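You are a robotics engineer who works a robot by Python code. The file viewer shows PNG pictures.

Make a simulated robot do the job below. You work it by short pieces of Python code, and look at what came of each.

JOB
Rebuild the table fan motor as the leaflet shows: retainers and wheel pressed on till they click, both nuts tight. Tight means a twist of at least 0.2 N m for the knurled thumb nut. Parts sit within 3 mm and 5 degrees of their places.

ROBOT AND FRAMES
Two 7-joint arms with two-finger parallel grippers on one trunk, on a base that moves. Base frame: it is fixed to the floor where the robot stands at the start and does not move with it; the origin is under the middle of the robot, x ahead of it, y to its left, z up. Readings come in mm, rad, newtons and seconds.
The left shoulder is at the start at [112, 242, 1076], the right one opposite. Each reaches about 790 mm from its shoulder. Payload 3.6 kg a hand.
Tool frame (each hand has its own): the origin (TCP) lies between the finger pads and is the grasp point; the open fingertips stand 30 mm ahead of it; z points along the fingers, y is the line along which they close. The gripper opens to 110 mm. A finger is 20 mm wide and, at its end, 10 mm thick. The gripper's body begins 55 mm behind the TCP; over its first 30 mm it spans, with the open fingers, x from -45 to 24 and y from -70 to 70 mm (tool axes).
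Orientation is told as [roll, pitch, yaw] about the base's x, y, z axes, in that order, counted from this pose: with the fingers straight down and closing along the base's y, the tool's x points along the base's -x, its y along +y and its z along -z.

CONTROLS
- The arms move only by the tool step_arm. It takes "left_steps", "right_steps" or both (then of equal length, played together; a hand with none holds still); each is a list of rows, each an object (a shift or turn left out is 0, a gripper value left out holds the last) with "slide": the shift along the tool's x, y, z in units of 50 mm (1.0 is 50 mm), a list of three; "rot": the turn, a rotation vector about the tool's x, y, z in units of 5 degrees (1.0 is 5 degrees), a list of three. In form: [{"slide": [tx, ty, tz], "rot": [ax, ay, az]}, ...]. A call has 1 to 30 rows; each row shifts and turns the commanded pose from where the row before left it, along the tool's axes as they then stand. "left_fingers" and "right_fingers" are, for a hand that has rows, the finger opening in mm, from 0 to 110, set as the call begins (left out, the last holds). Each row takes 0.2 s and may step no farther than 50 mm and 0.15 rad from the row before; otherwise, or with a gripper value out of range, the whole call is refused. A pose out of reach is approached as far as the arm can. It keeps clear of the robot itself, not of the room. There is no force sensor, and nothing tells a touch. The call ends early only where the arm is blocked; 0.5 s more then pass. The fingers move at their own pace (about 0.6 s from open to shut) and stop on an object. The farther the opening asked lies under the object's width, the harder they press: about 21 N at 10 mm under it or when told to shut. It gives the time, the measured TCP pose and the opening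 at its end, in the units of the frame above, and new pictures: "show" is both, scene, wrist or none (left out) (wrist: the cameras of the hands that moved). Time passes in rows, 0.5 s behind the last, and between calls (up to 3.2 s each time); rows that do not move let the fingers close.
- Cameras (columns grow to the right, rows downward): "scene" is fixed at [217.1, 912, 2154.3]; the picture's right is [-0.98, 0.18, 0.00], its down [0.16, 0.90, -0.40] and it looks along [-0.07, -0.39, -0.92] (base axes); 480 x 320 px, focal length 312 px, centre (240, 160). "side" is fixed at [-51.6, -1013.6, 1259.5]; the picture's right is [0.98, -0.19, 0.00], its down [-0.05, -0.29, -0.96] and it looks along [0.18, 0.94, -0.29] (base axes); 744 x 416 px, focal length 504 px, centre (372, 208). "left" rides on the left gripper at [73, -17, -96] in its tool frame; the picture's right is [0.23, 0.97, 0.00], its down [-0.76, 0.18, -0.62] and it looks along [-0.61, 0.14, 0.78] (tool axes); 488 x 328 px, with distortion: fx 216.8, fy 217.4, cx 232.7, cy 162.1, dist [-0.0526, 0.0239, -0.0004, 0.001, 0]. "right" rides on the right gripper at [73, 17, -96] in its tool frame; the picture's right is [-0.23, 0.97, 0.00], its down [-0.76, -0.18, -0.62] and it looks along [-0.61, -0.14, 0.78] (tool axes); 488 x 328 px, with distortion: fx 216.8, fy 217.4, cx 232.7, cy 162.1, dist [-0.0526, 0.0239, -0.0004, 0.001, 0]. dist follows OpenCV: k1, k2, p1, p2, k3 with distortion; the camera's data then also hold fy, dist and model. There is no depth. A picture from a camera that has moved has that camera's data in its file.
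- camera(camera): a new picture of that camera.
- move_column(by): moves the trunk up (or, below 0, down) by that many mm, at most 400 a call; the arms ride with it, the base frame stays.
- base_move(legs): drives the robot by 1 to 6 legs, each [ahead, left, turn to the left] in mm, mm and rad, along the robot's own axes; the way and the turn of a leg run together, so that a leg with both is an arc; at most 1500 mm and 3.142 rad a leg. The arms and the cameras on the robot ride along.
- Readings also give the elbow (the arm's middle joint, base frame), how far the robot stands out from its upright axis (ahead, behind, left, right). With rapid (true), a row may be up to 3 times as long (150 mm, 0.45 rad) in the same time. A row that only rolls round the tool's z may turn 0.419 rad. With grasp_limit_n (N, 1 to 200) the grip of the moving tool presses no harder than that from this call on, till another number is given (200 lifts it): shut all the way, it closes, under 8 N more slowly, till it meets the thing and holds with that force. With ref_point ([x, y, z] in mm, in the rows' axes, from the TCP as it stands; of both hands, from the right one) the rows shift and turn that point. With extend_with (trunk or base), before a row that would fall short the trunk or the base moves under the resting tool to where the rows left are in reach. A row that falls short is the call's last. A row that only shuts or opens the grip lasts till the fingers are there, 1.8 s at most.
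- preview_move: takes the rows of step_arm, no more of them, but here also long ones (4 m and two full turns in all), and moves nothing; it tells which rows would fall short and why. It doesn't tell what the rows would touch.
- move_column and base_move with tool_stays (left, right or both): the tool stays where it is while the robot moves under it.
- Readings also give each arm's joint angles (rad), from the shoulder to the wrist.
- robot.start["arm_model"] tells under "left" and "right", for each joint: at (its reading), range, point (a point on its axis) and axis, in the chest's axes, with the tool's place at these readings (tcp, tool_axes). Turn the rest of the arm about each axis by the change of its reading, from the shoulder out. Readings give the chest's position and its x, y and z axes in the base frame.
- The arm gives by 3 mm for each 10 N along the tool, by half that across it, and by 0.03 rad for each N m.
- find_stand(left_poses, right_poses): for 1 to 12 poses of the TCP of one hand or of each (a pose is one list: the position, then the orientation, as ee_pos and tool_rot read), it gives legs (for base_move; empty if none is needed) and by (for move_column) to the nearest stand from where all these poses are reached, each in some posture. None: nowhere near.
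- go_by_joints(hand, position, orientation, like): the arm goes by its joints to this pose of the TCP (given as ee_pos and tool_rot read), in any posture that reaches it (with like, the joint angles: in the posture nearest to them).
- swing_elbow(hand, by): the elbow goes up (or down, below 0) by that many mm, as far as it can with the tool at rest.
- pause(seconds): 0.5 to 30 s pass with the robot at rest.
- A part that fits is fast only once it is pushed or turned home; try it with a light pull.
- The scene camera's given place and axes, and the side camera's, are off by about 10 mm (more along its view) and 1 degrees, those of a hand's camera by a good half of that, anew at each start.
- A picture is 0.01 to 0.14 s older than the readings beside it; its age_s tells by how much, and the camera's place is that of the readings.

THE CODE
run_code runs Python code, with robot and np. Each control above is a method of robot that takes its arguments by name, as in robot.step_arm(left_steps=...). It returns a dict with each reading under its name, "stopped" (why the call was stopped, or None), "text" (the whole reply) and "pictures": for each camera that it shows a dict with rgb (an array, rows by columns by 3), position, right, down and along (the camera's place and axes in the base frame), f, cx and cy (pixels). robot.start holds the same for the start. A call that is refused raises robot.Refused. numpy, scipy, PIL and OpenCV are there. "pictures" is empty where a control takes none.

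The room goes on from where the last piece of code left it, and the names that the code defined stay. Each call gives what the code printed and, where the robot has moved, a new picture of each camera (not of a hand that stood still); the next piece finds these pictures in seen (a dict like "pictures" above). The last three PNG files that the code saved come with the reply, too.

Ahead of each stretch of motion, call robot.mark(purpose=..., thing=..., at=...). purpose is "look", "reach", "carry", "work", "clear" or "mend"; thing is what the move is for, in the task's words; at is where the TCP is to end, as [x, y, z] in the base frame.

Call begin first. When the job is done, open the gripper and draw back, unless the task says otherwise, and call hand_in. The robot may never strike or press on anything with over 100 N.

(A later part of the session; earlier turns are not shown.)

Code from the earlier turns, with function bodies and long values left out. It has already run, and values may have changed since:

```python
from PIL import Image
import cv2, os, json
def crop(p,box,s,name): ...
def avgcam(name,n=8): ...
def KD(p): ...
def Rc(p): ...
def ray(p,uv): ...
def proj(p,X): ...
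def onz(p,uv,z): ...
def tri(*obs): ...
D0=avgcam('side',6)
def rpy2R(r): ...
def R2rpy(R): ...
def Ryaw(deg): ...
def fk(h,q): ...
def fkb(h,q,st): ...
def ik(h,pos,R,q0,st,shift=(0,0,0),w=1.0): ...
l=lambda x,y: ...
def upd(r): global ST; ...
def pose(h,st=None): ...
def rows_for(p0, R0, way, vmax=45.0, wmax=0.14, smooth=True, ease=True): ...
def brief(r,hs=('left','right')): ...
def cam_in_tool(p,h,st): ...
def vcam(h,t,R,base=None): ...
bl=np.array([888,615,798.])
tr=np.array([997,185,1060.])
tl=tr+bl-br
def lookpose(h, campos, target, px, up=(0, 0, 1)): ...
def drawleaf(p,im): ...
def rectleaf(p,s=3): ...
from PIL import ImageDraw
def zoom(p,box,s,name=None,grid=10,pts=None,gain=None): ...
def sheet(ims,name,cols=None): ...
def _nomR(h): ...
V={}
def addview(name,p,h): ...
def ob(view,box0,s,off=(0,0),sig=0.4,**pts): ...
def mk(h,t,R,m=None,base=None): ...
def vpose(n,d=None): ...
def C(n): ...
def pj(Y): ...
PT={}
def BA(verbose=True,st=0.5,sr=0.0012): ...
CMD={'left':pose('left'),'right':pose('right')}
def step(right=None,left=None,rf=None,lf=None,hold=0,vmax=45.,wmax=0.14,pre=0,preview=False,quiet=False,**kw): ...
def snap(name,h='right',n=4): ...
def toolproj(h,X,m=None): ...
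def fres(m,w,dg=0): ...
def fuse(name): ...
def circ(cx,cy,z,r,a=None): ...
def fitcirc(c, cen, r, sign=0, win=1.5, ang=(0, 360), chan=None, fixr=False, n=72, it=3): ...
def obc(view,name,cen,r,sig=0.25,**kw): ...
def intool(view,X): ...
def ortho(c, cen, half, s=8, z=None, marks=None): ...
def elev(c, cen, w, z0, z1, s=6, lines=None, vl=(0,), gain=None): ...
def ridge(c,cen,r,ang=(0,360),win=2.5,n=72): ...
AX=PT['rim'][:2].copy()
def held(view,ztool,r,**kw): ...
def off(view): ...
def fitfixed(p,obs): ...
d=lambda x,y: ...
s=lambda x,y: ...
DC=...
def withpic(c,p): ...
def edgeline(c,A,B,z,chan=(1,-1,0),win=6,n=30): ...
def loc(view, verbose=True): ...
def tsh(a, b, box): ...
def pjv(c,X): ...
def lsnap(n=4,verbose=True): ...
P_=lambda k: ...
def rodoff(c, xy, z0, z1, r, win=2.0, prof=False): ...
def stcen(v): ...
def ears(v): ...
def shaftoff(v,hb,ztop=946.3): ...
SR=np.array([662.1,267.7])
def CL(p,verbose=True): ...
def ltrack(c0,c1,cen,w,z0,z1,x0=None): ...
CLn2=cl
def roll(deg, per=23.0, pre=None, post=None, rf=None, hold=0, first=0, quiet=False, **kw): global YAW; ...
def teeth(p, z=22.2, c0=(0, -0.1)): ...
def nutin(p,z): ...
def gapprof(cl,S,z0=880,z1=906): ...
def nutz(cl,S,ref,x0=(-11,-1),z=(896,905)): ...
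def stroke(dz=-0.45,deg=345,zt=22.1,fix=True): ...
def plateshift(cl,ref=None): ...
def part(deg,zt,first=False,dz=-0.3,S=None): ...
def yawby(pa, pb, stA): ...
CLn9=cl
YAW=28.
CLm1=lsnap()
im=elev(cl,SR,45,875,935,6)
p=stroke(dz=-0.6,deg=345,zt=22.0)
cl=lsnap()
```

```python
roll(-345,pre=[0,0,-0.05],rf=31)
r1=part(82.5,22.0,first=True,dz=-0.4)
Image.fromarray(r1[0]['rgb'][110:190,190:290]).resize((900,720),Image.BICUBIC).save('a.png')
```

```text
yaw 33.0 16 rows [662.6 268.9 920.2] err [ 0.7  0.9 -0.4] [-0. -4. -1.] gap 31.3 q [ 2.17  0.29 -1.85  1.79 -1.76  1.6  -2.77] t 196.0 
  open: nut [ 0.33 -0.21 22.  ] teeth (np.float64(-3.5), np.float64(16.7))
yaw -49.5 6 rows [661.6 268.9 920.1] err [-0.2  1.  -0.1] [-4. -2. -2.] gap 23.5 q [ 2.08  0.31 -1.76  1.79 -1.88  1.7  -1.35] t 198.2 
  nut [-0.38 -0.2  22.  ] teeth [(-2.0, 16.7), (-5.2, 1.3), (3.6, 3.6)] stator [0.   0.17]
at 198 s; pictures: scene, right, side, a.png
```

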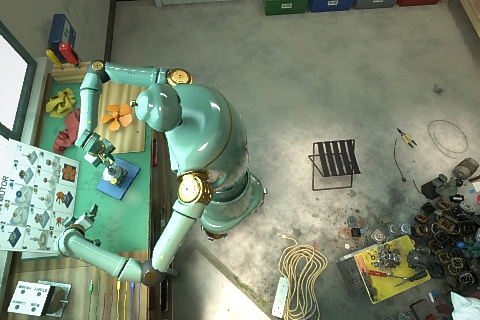

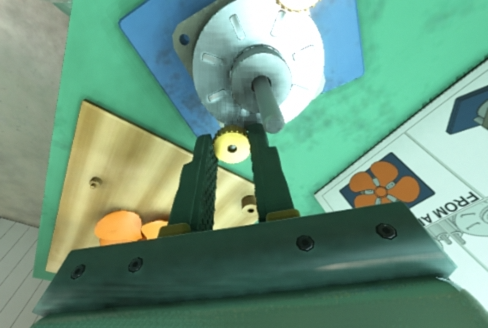

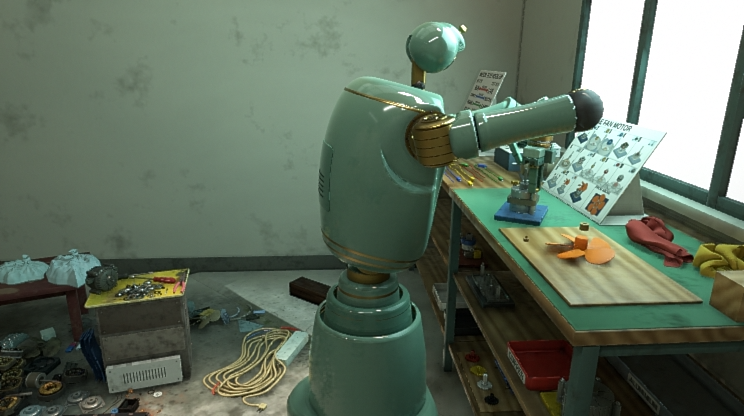

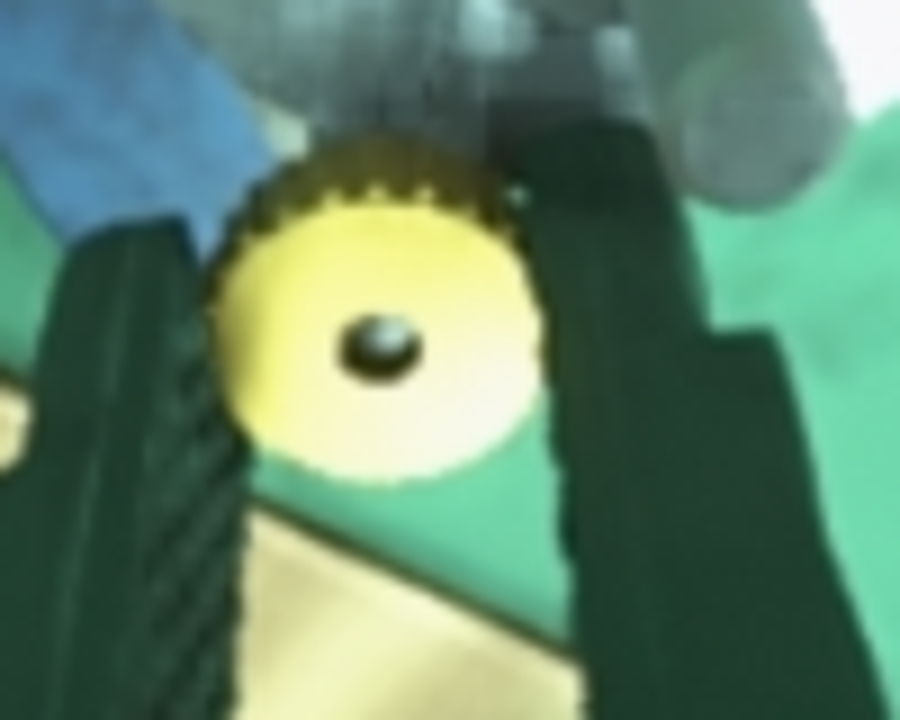

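```python
r2=part(82.5,22.0)
Image.fromarray(r2[0]['rgb'][110:190,190:290]).resize((900,720),Image.BICUBIC).save('a.png')
```

```text
yaw -132.0 4 rows [661.8 267.9 921.3] err [0.  0.  1.1] [-6.  1. -2.] gap 23.7 q [ 2.    0.32 -1.66  1.78 -2.    1.83  0.04] t 199.5 
  nut [-0.88 -0.08 22.  ] teeth [(-7.2, 13.7), (-6.3, 1.8), (7.0, 3.2)] stator [0.   0.17]
at 199 s; pictures: scene, right, side, a.png
```

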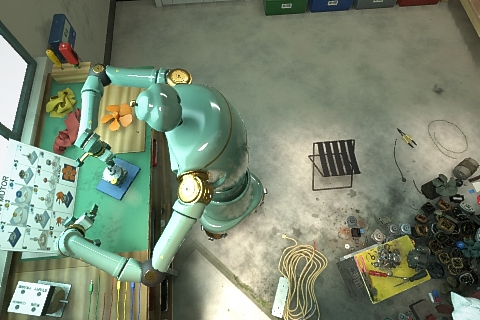

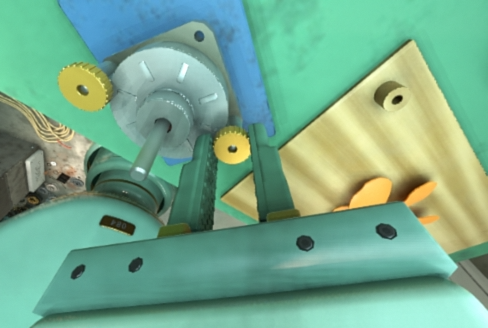

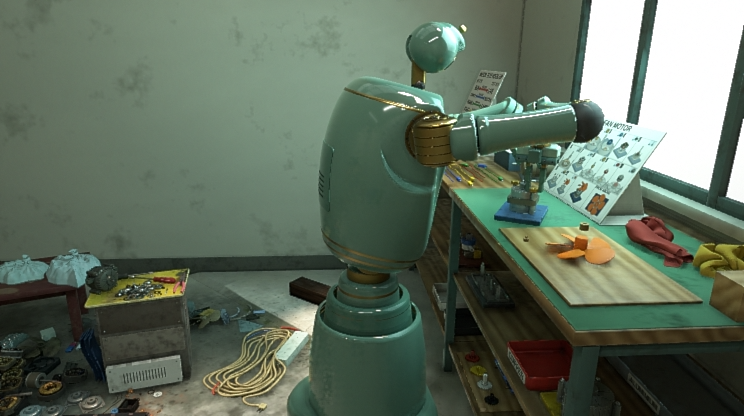

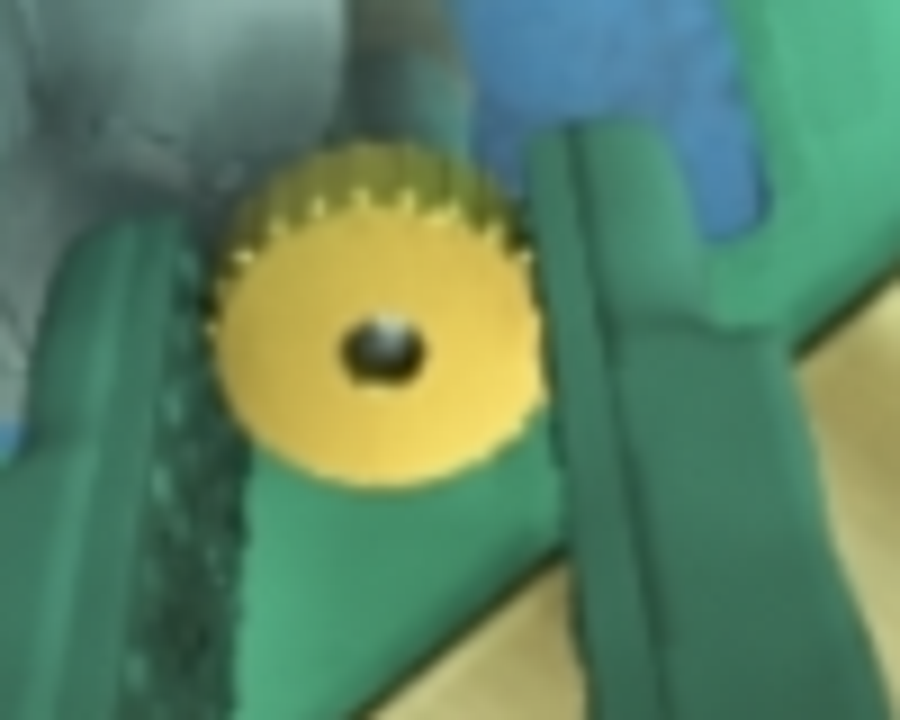

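```python
r3=part(20,22.0)
Image.fromarray(r3[0]['rgb'][110:190,190:290]).resize((900,720),Image.BICUBIC).save('a.png')
```

```text
yaw -152.0 1 rows [662.3 268.  921.4] err [0.5 0.1 1.2] [-2. -5. -3.] gap 23.9 q [ 1.97  0.32 -1.61  1.79 -2.05  1.88  0.38] t 200.2 
  nut [-1.53 -0.15 21.99] teeth [(2.8, 5.0), (2.6, 0.3), (2.1, 2.8)] stator [-0.17  0.17]
at 200 s; pictures: scene, right, side, a.png
```

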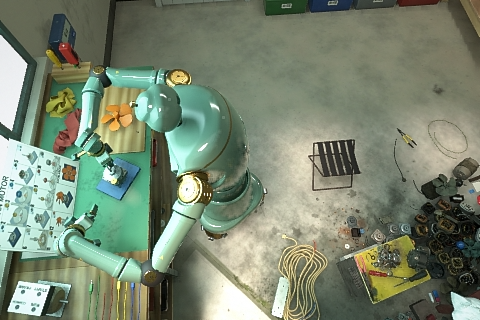

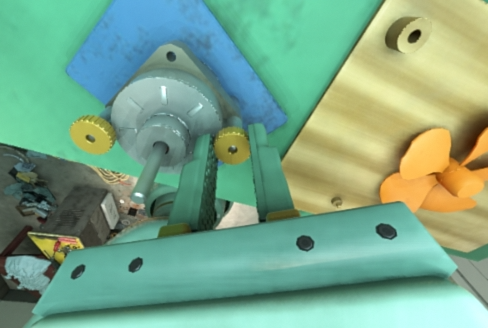

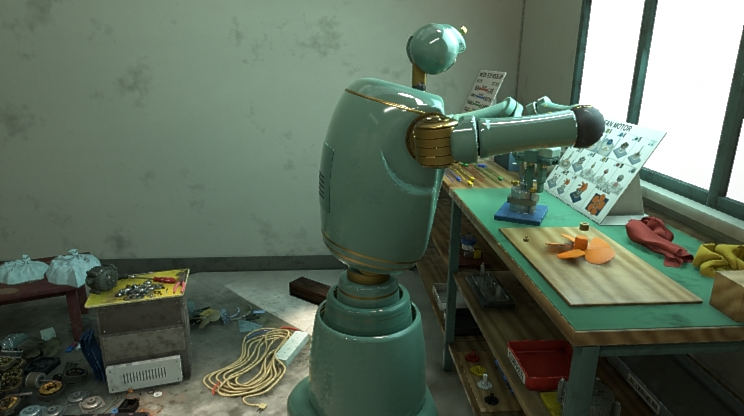

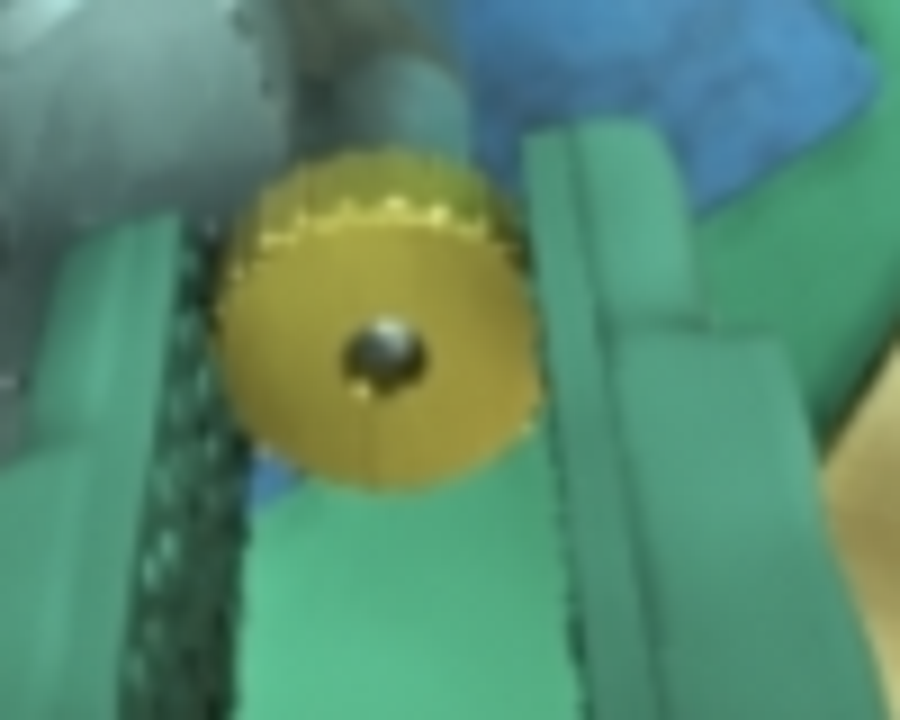

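```python
snap('R66'); fuse('R66')
H=PT['hub']
cands=[]
for n in V:
    c=C(n); d=H-c['position']
    if d@c['along']<20: continue
    uv=pjv(c,H); 
    if 20<uv[0]<468 and 15<uv[1]<300:
        col=c['rgb'][int(uv[1]),int(uv[0])].astype(int)
        if col[0]>col[2]+50 and col[0]>col[1]+10:
            cands.append((np.linalg.norm(d),n,uv.round(0),round(np.degrees(np.arctan2(-d[2],np.hypot(*d[:2])))),round(np.degrees(np.arctan2(d[1],d[0])))))
cands.sort(key=lambda a:a[0])
for a in cands: print(a)
ims=[]
for a in cands[:8]:
    im=elev(C(a[1]),H,90,790,890,3); ImageDraw.Draw(im).text((100,5),a[1],fill=(255,255,255)); ims.append(im)
sheet(ims,'a.png',2)
ims=[elev(withpic(DC,avgcam('side',6)),H,90,790,890,5)]
sheet(ims,'b.png')
```

```text
R66 (array([ 0.48,  0.13, -0.75]), array([ 2. ,  0.8, -0.7]))
(np.float64(270.3476655336999), 'R21', array([ 35., 172.]), 34, -105)
(np.float64(389.691305555447), 'R1', array([122., 112.]), 54, -63)
(np.float64(438.0029123576323), 'R49', array([105., 236.]), 28, -85)
(np.float64(438.0456228457334), 'R0', array([316., 165.]), 46, 18)
(np.float64(441.8807943661277), 'R44', array([107., 232.]), 29, -85)
(np.float64(442.57205677266495), 'R39', array([108., 231.]), 29, -84)
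(np.float64(446.00380321311684), 'R29', array([108., 230.]), 29, -84)
(np.float64(446.91225891449346), 'R33', array([109., 230.]), 29, -84)
(np.float64(449.0659131132922), 'R22', array([111., 225.]), 30, -84)
(np.float64(450.58349900873094), 'R48', array([111., 223.]), 31, -84)
(np.float64(451.41784330818484), 'R53', array([111., 223.]), 31, -85)
(np.float64(452.447270390198), 'R25', array([111., 221.]), 31, -85)
(np.float64(455.0833896734093), 'R43', array([113., 219.]), 32, -85)
(np.float64(456.8425768273691), 'R38', array([113., 219.]), 32, -84)
(np.float64(457.5051400861144), 'R28', array([114., 217.]), 32, -85)
(np.float64(512.4312025707923), 'L0', array([ 56., 171.]), 35, -38)
(np.float64(639.1167338980013), 'L3', array([ 94., 106.]), 10, -95)
at 200 s; pictures: a.png, b.png
```

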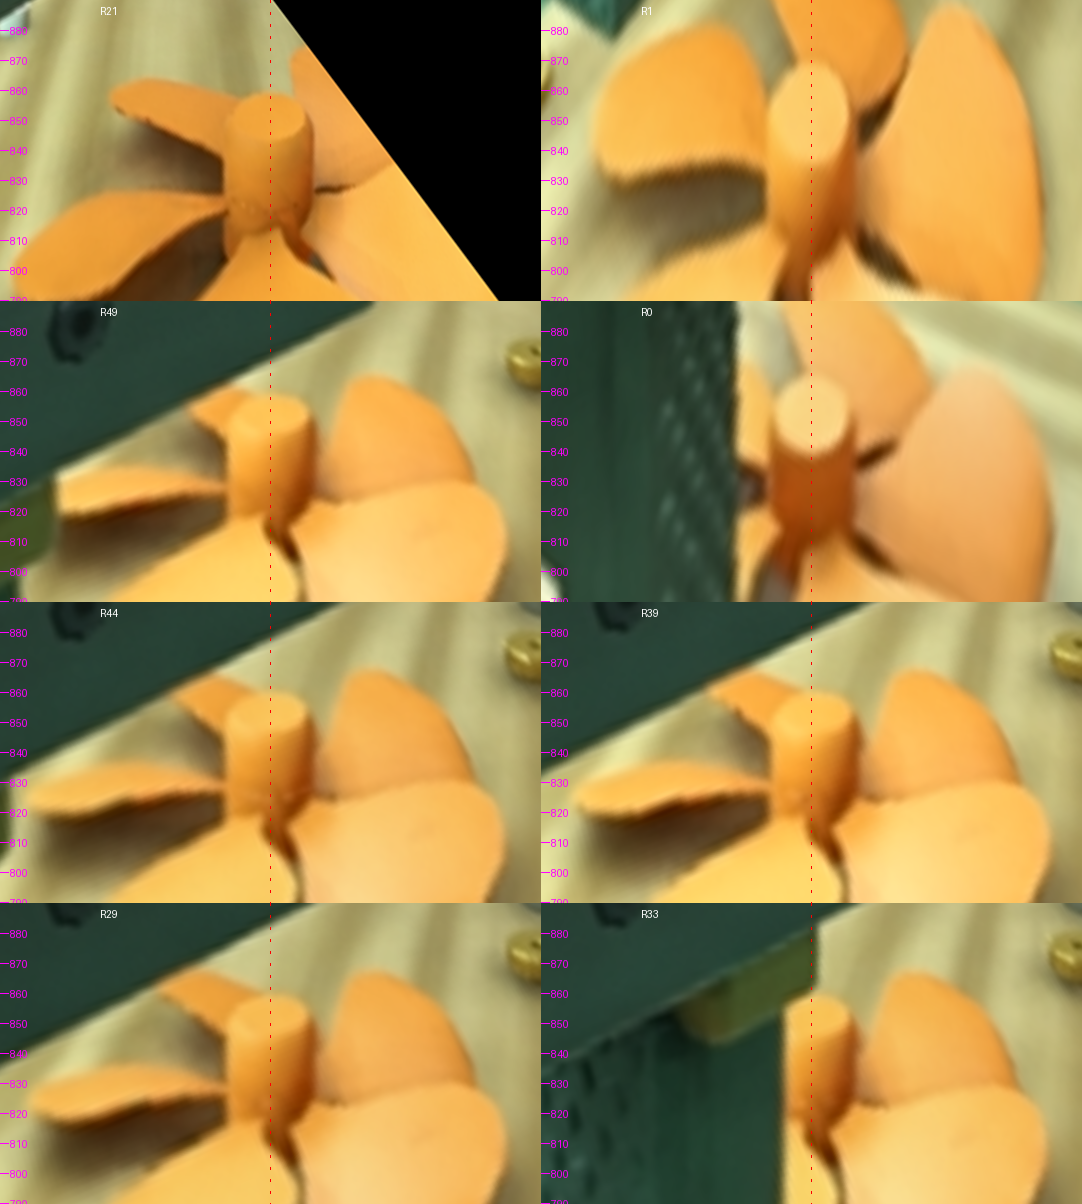

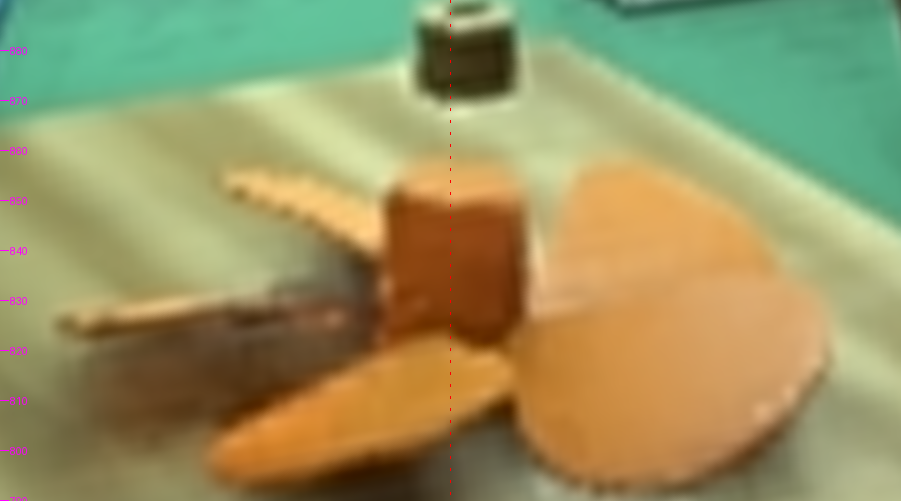

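```python
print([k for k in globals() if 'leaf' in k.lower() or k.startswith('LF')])
ims=[]
for n in V:
    if n[0]!='R': continue
    a=V[n]['p']['rgb']; im=Image.fromarray(a).resize((183,123)); ImageDraw.Draw(im).text((2,2),n,fill=(255,0,255)); ims.append(im)
sheet(ims,'a.png',8)
```

```text
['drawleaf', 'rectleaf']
at 200 s; pictures: a.png
```

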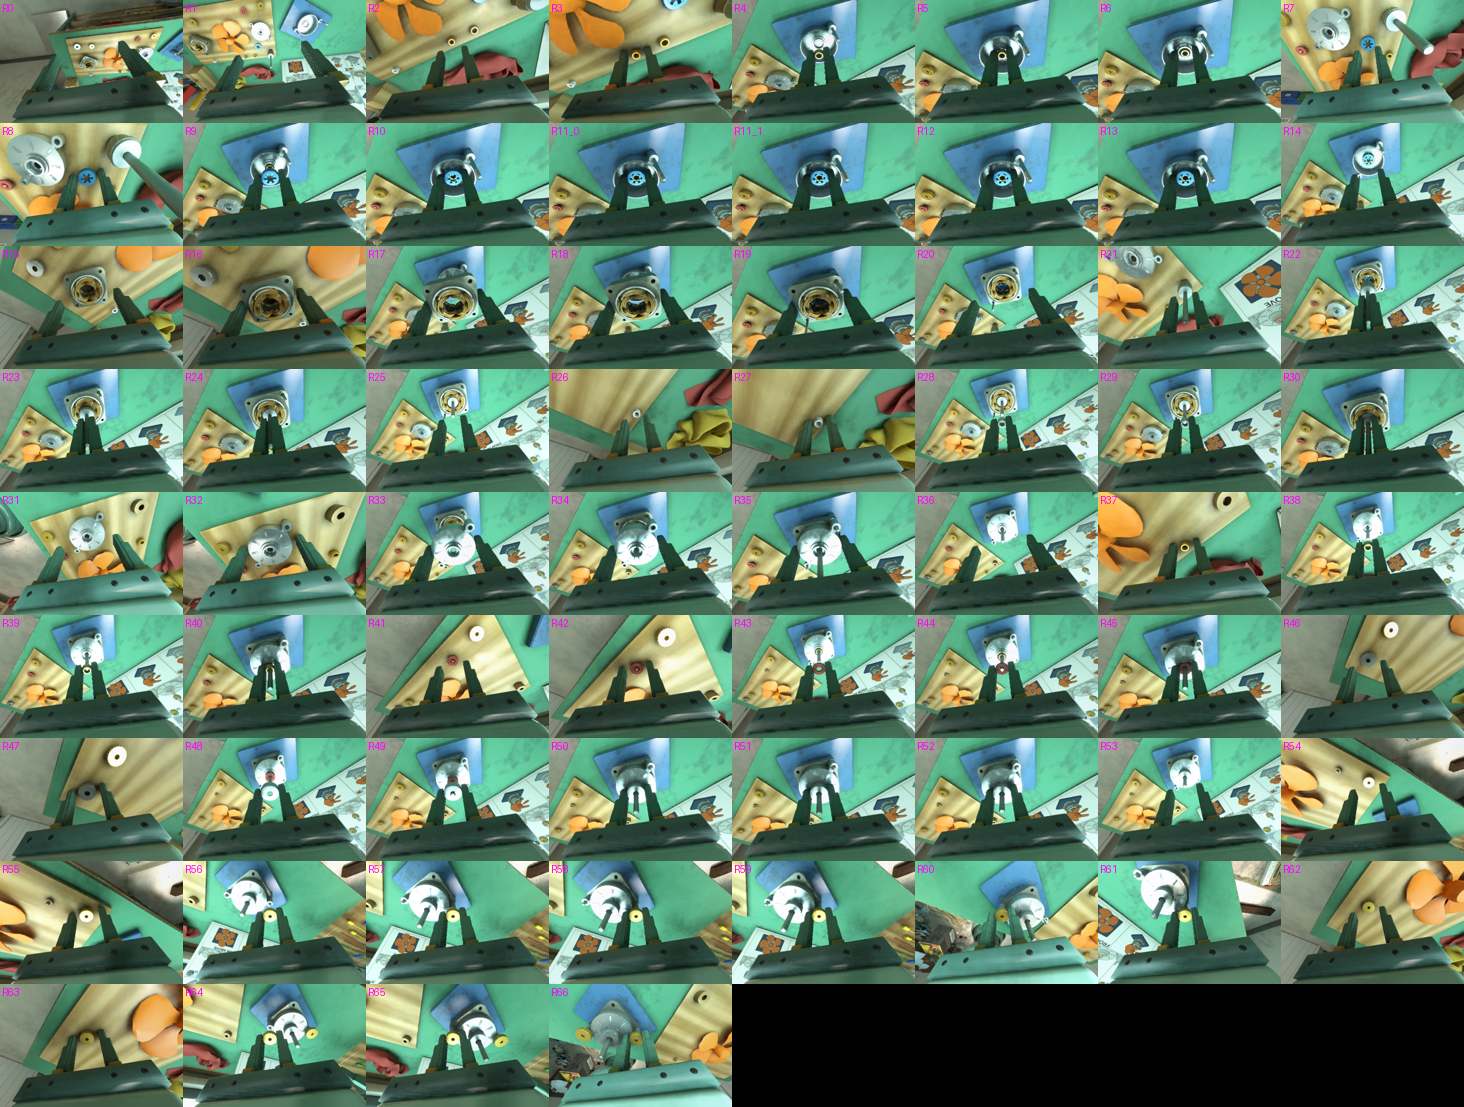

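```python
sheet([zoom(V['R21']['p'],(300,20,488,260),4,grid=20), zoom(V['R19']['p'],(340,150,488,290),6,grid=20)],'a.png')
sheet([zoom(V['R59']['p'],(40,140,200,280),5,grid=20), zoom(V['R61']['p'],(0,130,180,280),5,grid=20)],'b.png')
```

```text
at 200 s; pictures: a.png, b.png
```

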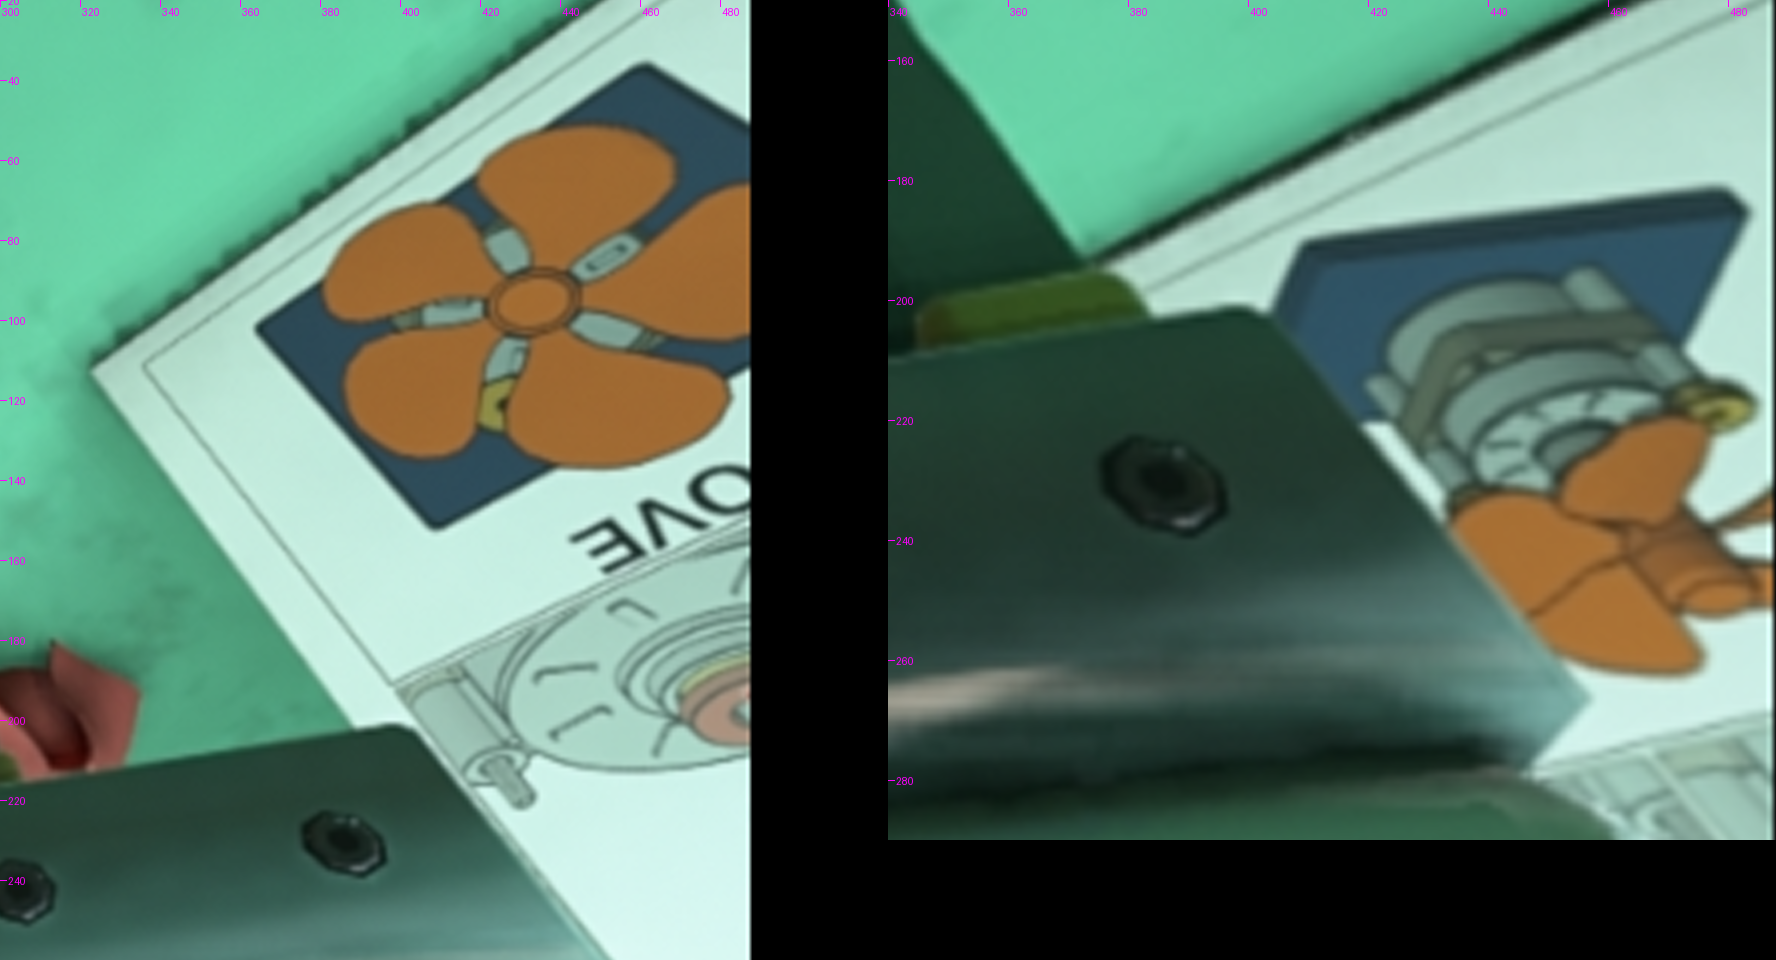

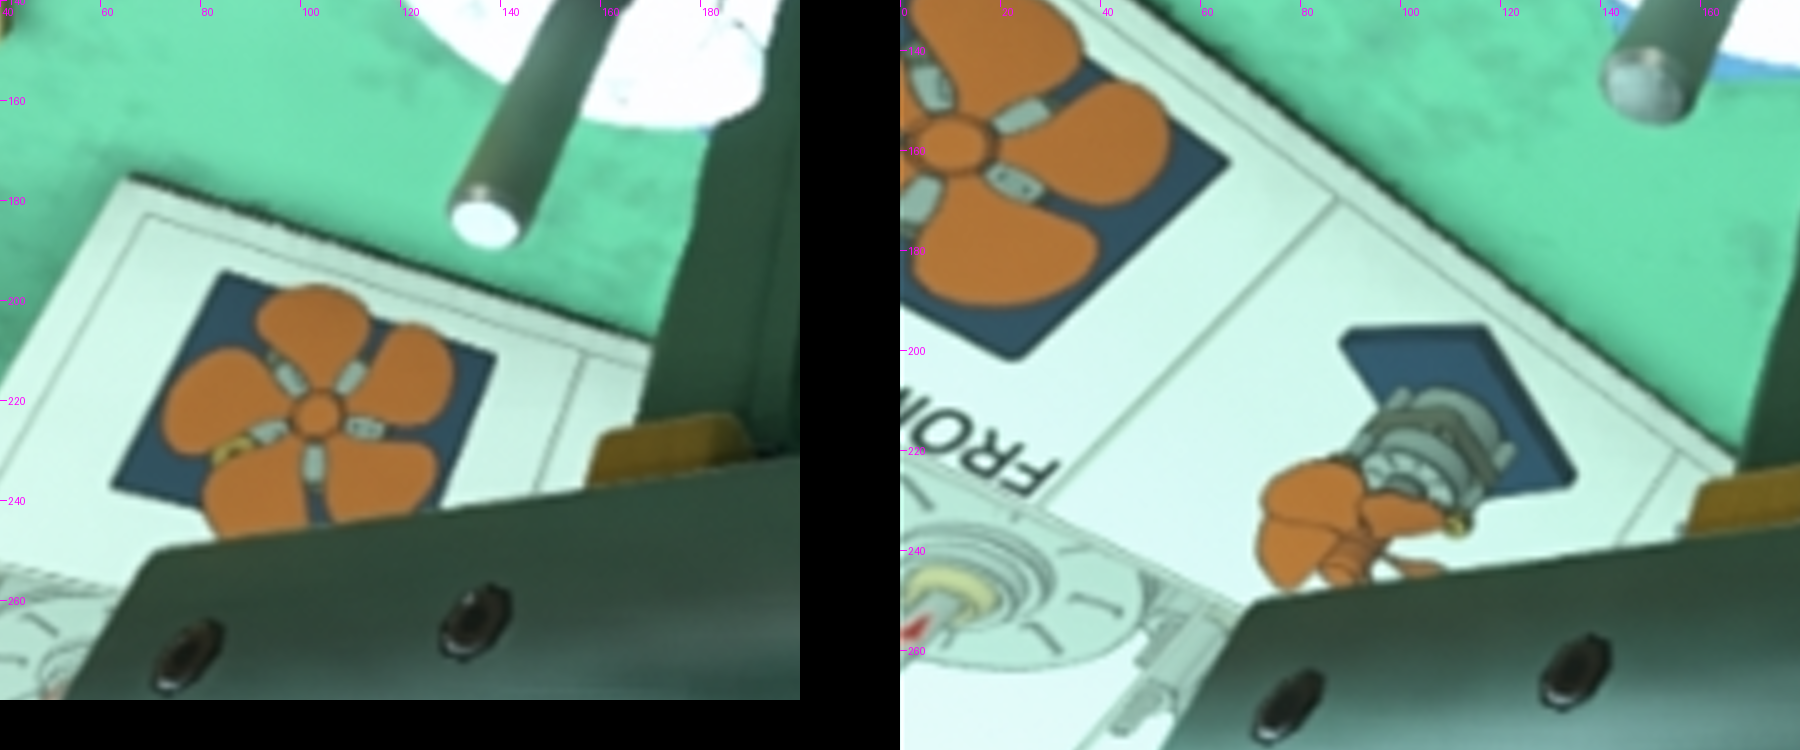

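```python
def rectl(c,u0,u1,v0,v1,s=6):
    W,H=420,305
    u,v=np.meshgrid(np.arange(u0*s,u1*s)/s/W,np.arange(v0*s,v1*s)/s/H)
    X=tl+u[...,None]*(tr-tl)+v[...,None]*(bl-tl)
    m=pjv(c,X).astype(np.float32)
    return Image.fromarray(cv2.remap(c['rgb'],m[...,0],m[...,1],cv2.INTER_LANCZOS4))
ims=[rectl(C(n),230,440,190,320,4) for n in ('R21','R19','R61','R59')]+[rectl(withpic(DC,D0),230,440,190,320,4), rectl(C('R1'),230,440,190,320,4)]
sheet(ims,'a.png',2)
ims=[ortho(C(n),np.r_[H[:2],827.],100,3) for n in ('R1','R2','R3','R62','R66','R0')]
sheet(ims,'b.png',3)
```

```text
at 200 s; pictures: a.png, b.png
```

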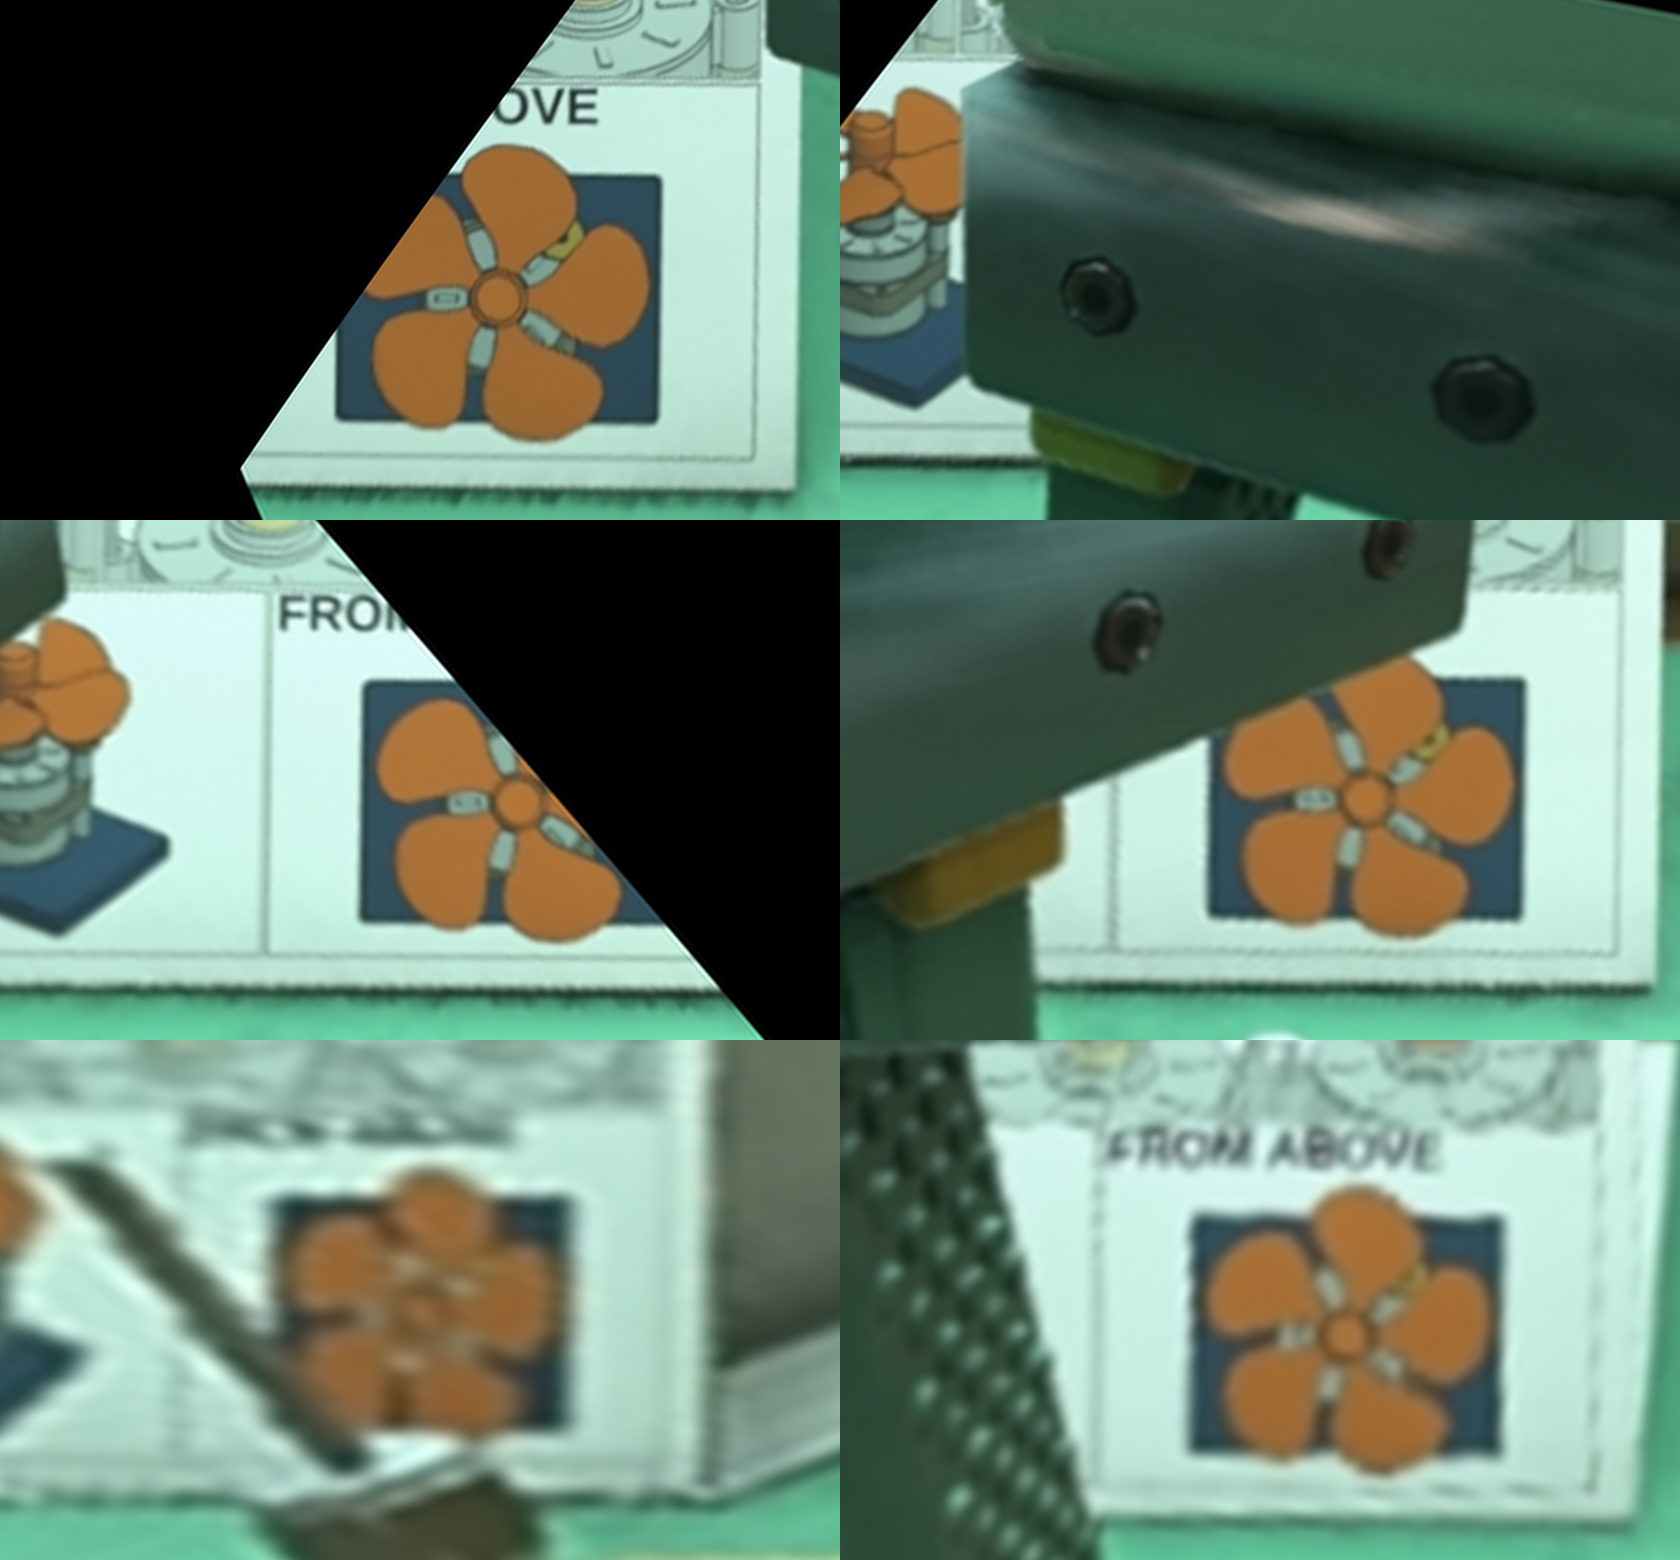

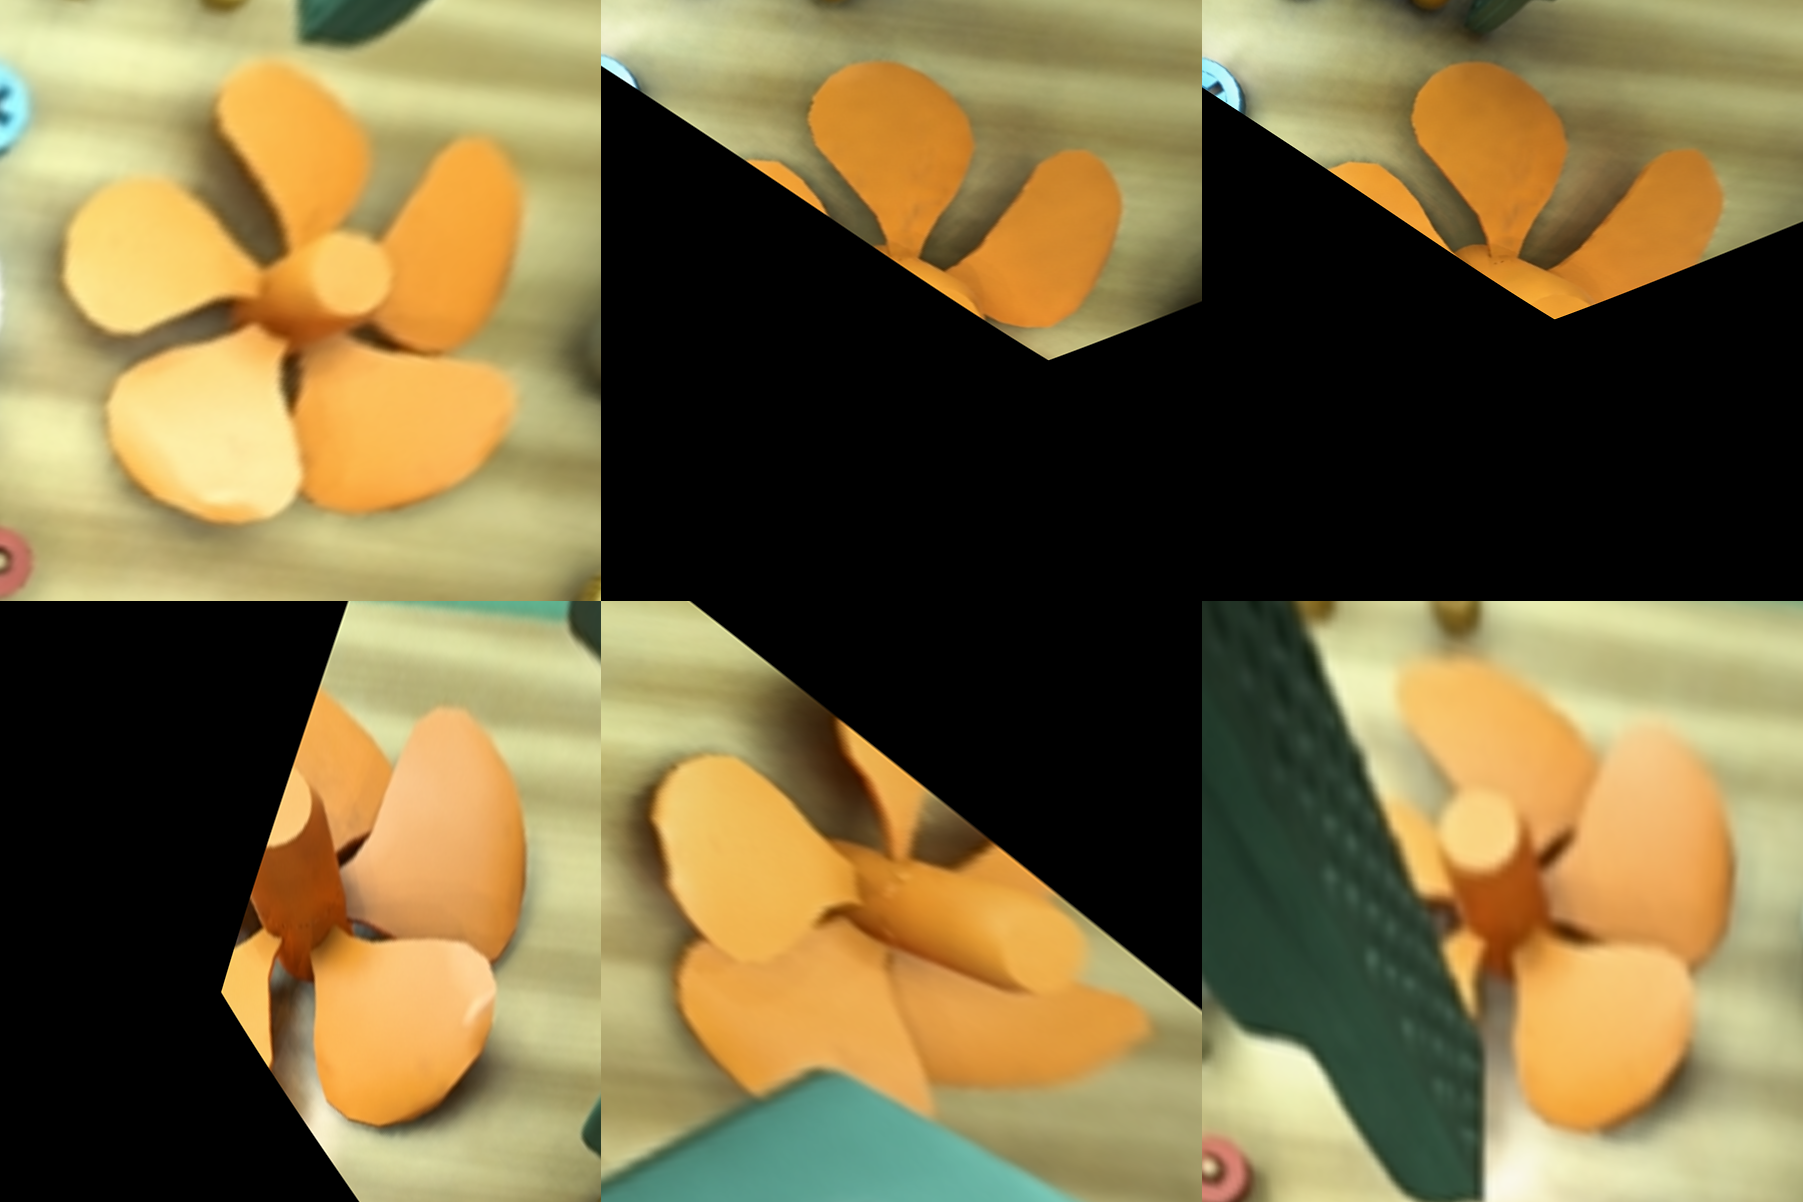

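```python
p0,R0c=CMD['right']
print(p0,YAW, lsnap()['position'])
pv=step(right=[(np.r_[p0[:2],986.],R0c),(np.array([655.,200,990]),Ryaw(-130)),(np.array([644.,20,950]),Ryaw(-72)),(np.array([641.8,-11.3,900]),Ryaw(-63.4))],preview=True)
robot.mark(purpose="clear",thing="second knurled thumb nut",at=[float(p0[0]),float(p0[1]),986.])
step(right=[(np.r_[p0[:2],986.],R0c,35)],rf=31,pre=2)
robot.mark(purpose="reach",thing="fan wheel",at=[641.8,-11.3,867.5])
step(right=[(np.array([655.,200,990]),Ryaw(-130)),(np.array([644.,20,950]),Ryaw(-72)),(np.array([641.8,-11.3,900]),Ryaw(-63.4),30)],rf=44)
YAW=-63.4
snap('R67'); fuse('R67')
CLq0=lsnap()
sheet([elev(CLn9,AX,70,870,960,5),elev(CLq0,AX,70,870,960,5)],'a.png')
```

```text
left drift (array([ 0.17, -0.2 ]), 0.991)
[661.79644442 267.88506562 920.25      ] -152.0 [696.0028037  615.53261267 967.19035654]
13 rows: every row is in reach
right 4 rows [661.7 269.5 986.7] [  -0.2   -0.2 -152.2] err [-0.1  1.6  0.7] [ 1.  4. -3.] gap 30.8 q [ 2.1   0.32 -1.56  1.74 -1.95  1.98  0.3 ] t 201.8 
right 12 rows [640.6  -8.8 901. ] [ -0.2   0.2 -63.5] err [-1.2  2.5  1. ] [ 1.  4. -2.] gap 43.6 q [ 2.18  1.17 -1.92  2.11 -2.02  1.78 -1.68] t 204.6 
R67 (array([ 0.38, -1.78,  1.11]), array([ 0.5, -0.1, -1.3]))
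left drift (array([ 0.34, -0.29]), 0.988)
at 205 s; pictures: scene, right, side, a.png
```

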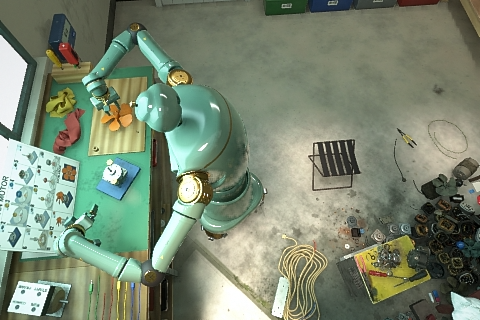

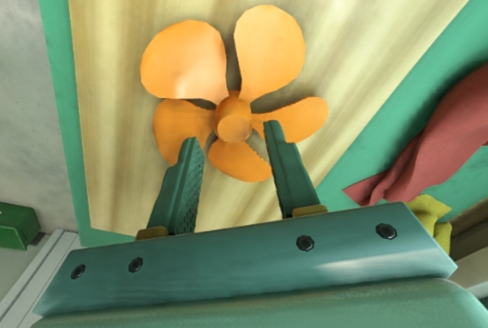

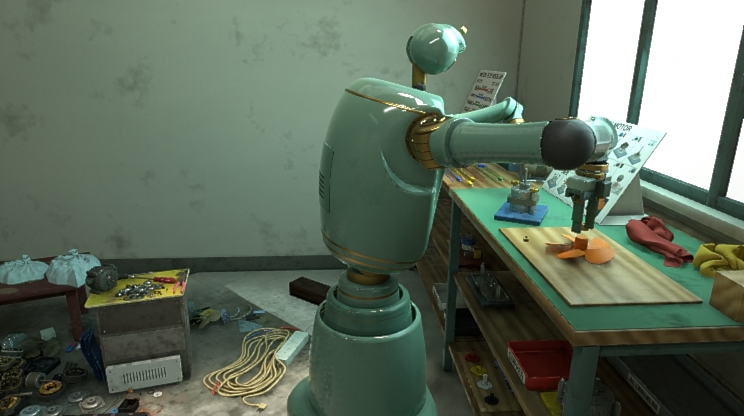

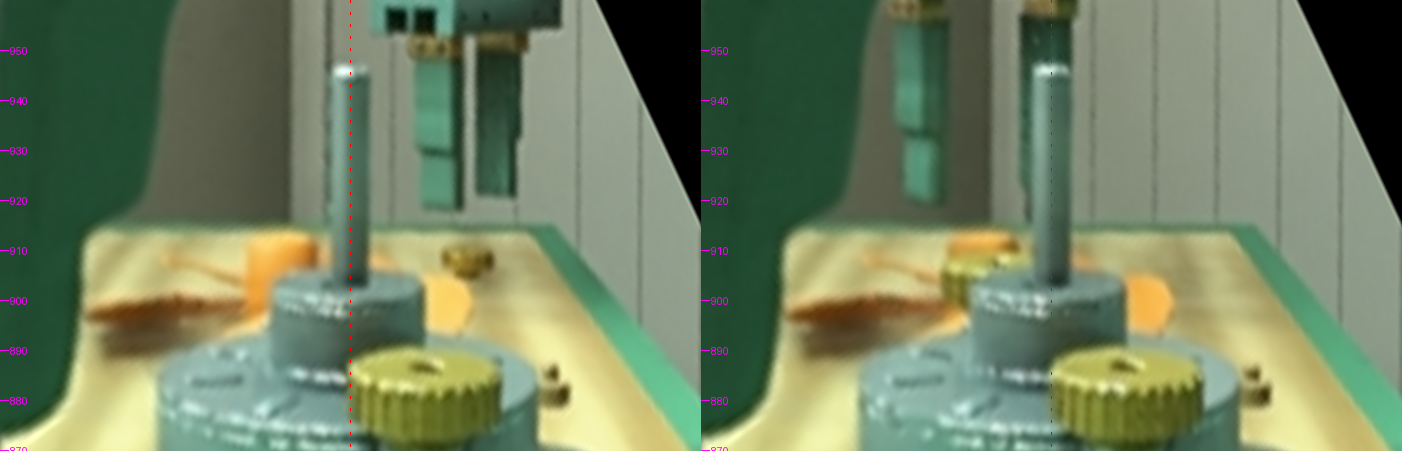

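```python
c=C('R67')
print(off('R67'))
zoom(c,(190,70,280,160),10,'a.png')
for ch in [(0,0,1),(0,1,0),None]:
    X,rr,e,fr=fitcirc(c,H,12.5,win=2,chan=ch); print(X.round(2),round(rr,2),round(e,2),fr,intool('R67',X).round(2))
sheet([ortho(c,H,30,10,marks=[(H[0],H[1],12.5),(H[0],H[1],15)]),ortho(c,np.r_[H[:2],827],100,3)],'b.png')
```

```text
[-0.67439793  1.07191158  1.03821218]
[642.26 -11.19 852.34] 12.21 0.54 0.9583333333333334 [-1.47  0.68 48.69]
[642.57 -11.34 852.34] 12.42 0.66 0.8611111111111112 [-1.74  0.88 48.69]
[642.43 -11.34 852.34] 12.34 0.64 0.8333333333333334 [-1.68  0.76 48.69]
at 205 s; pictures: a.png, b.png
```

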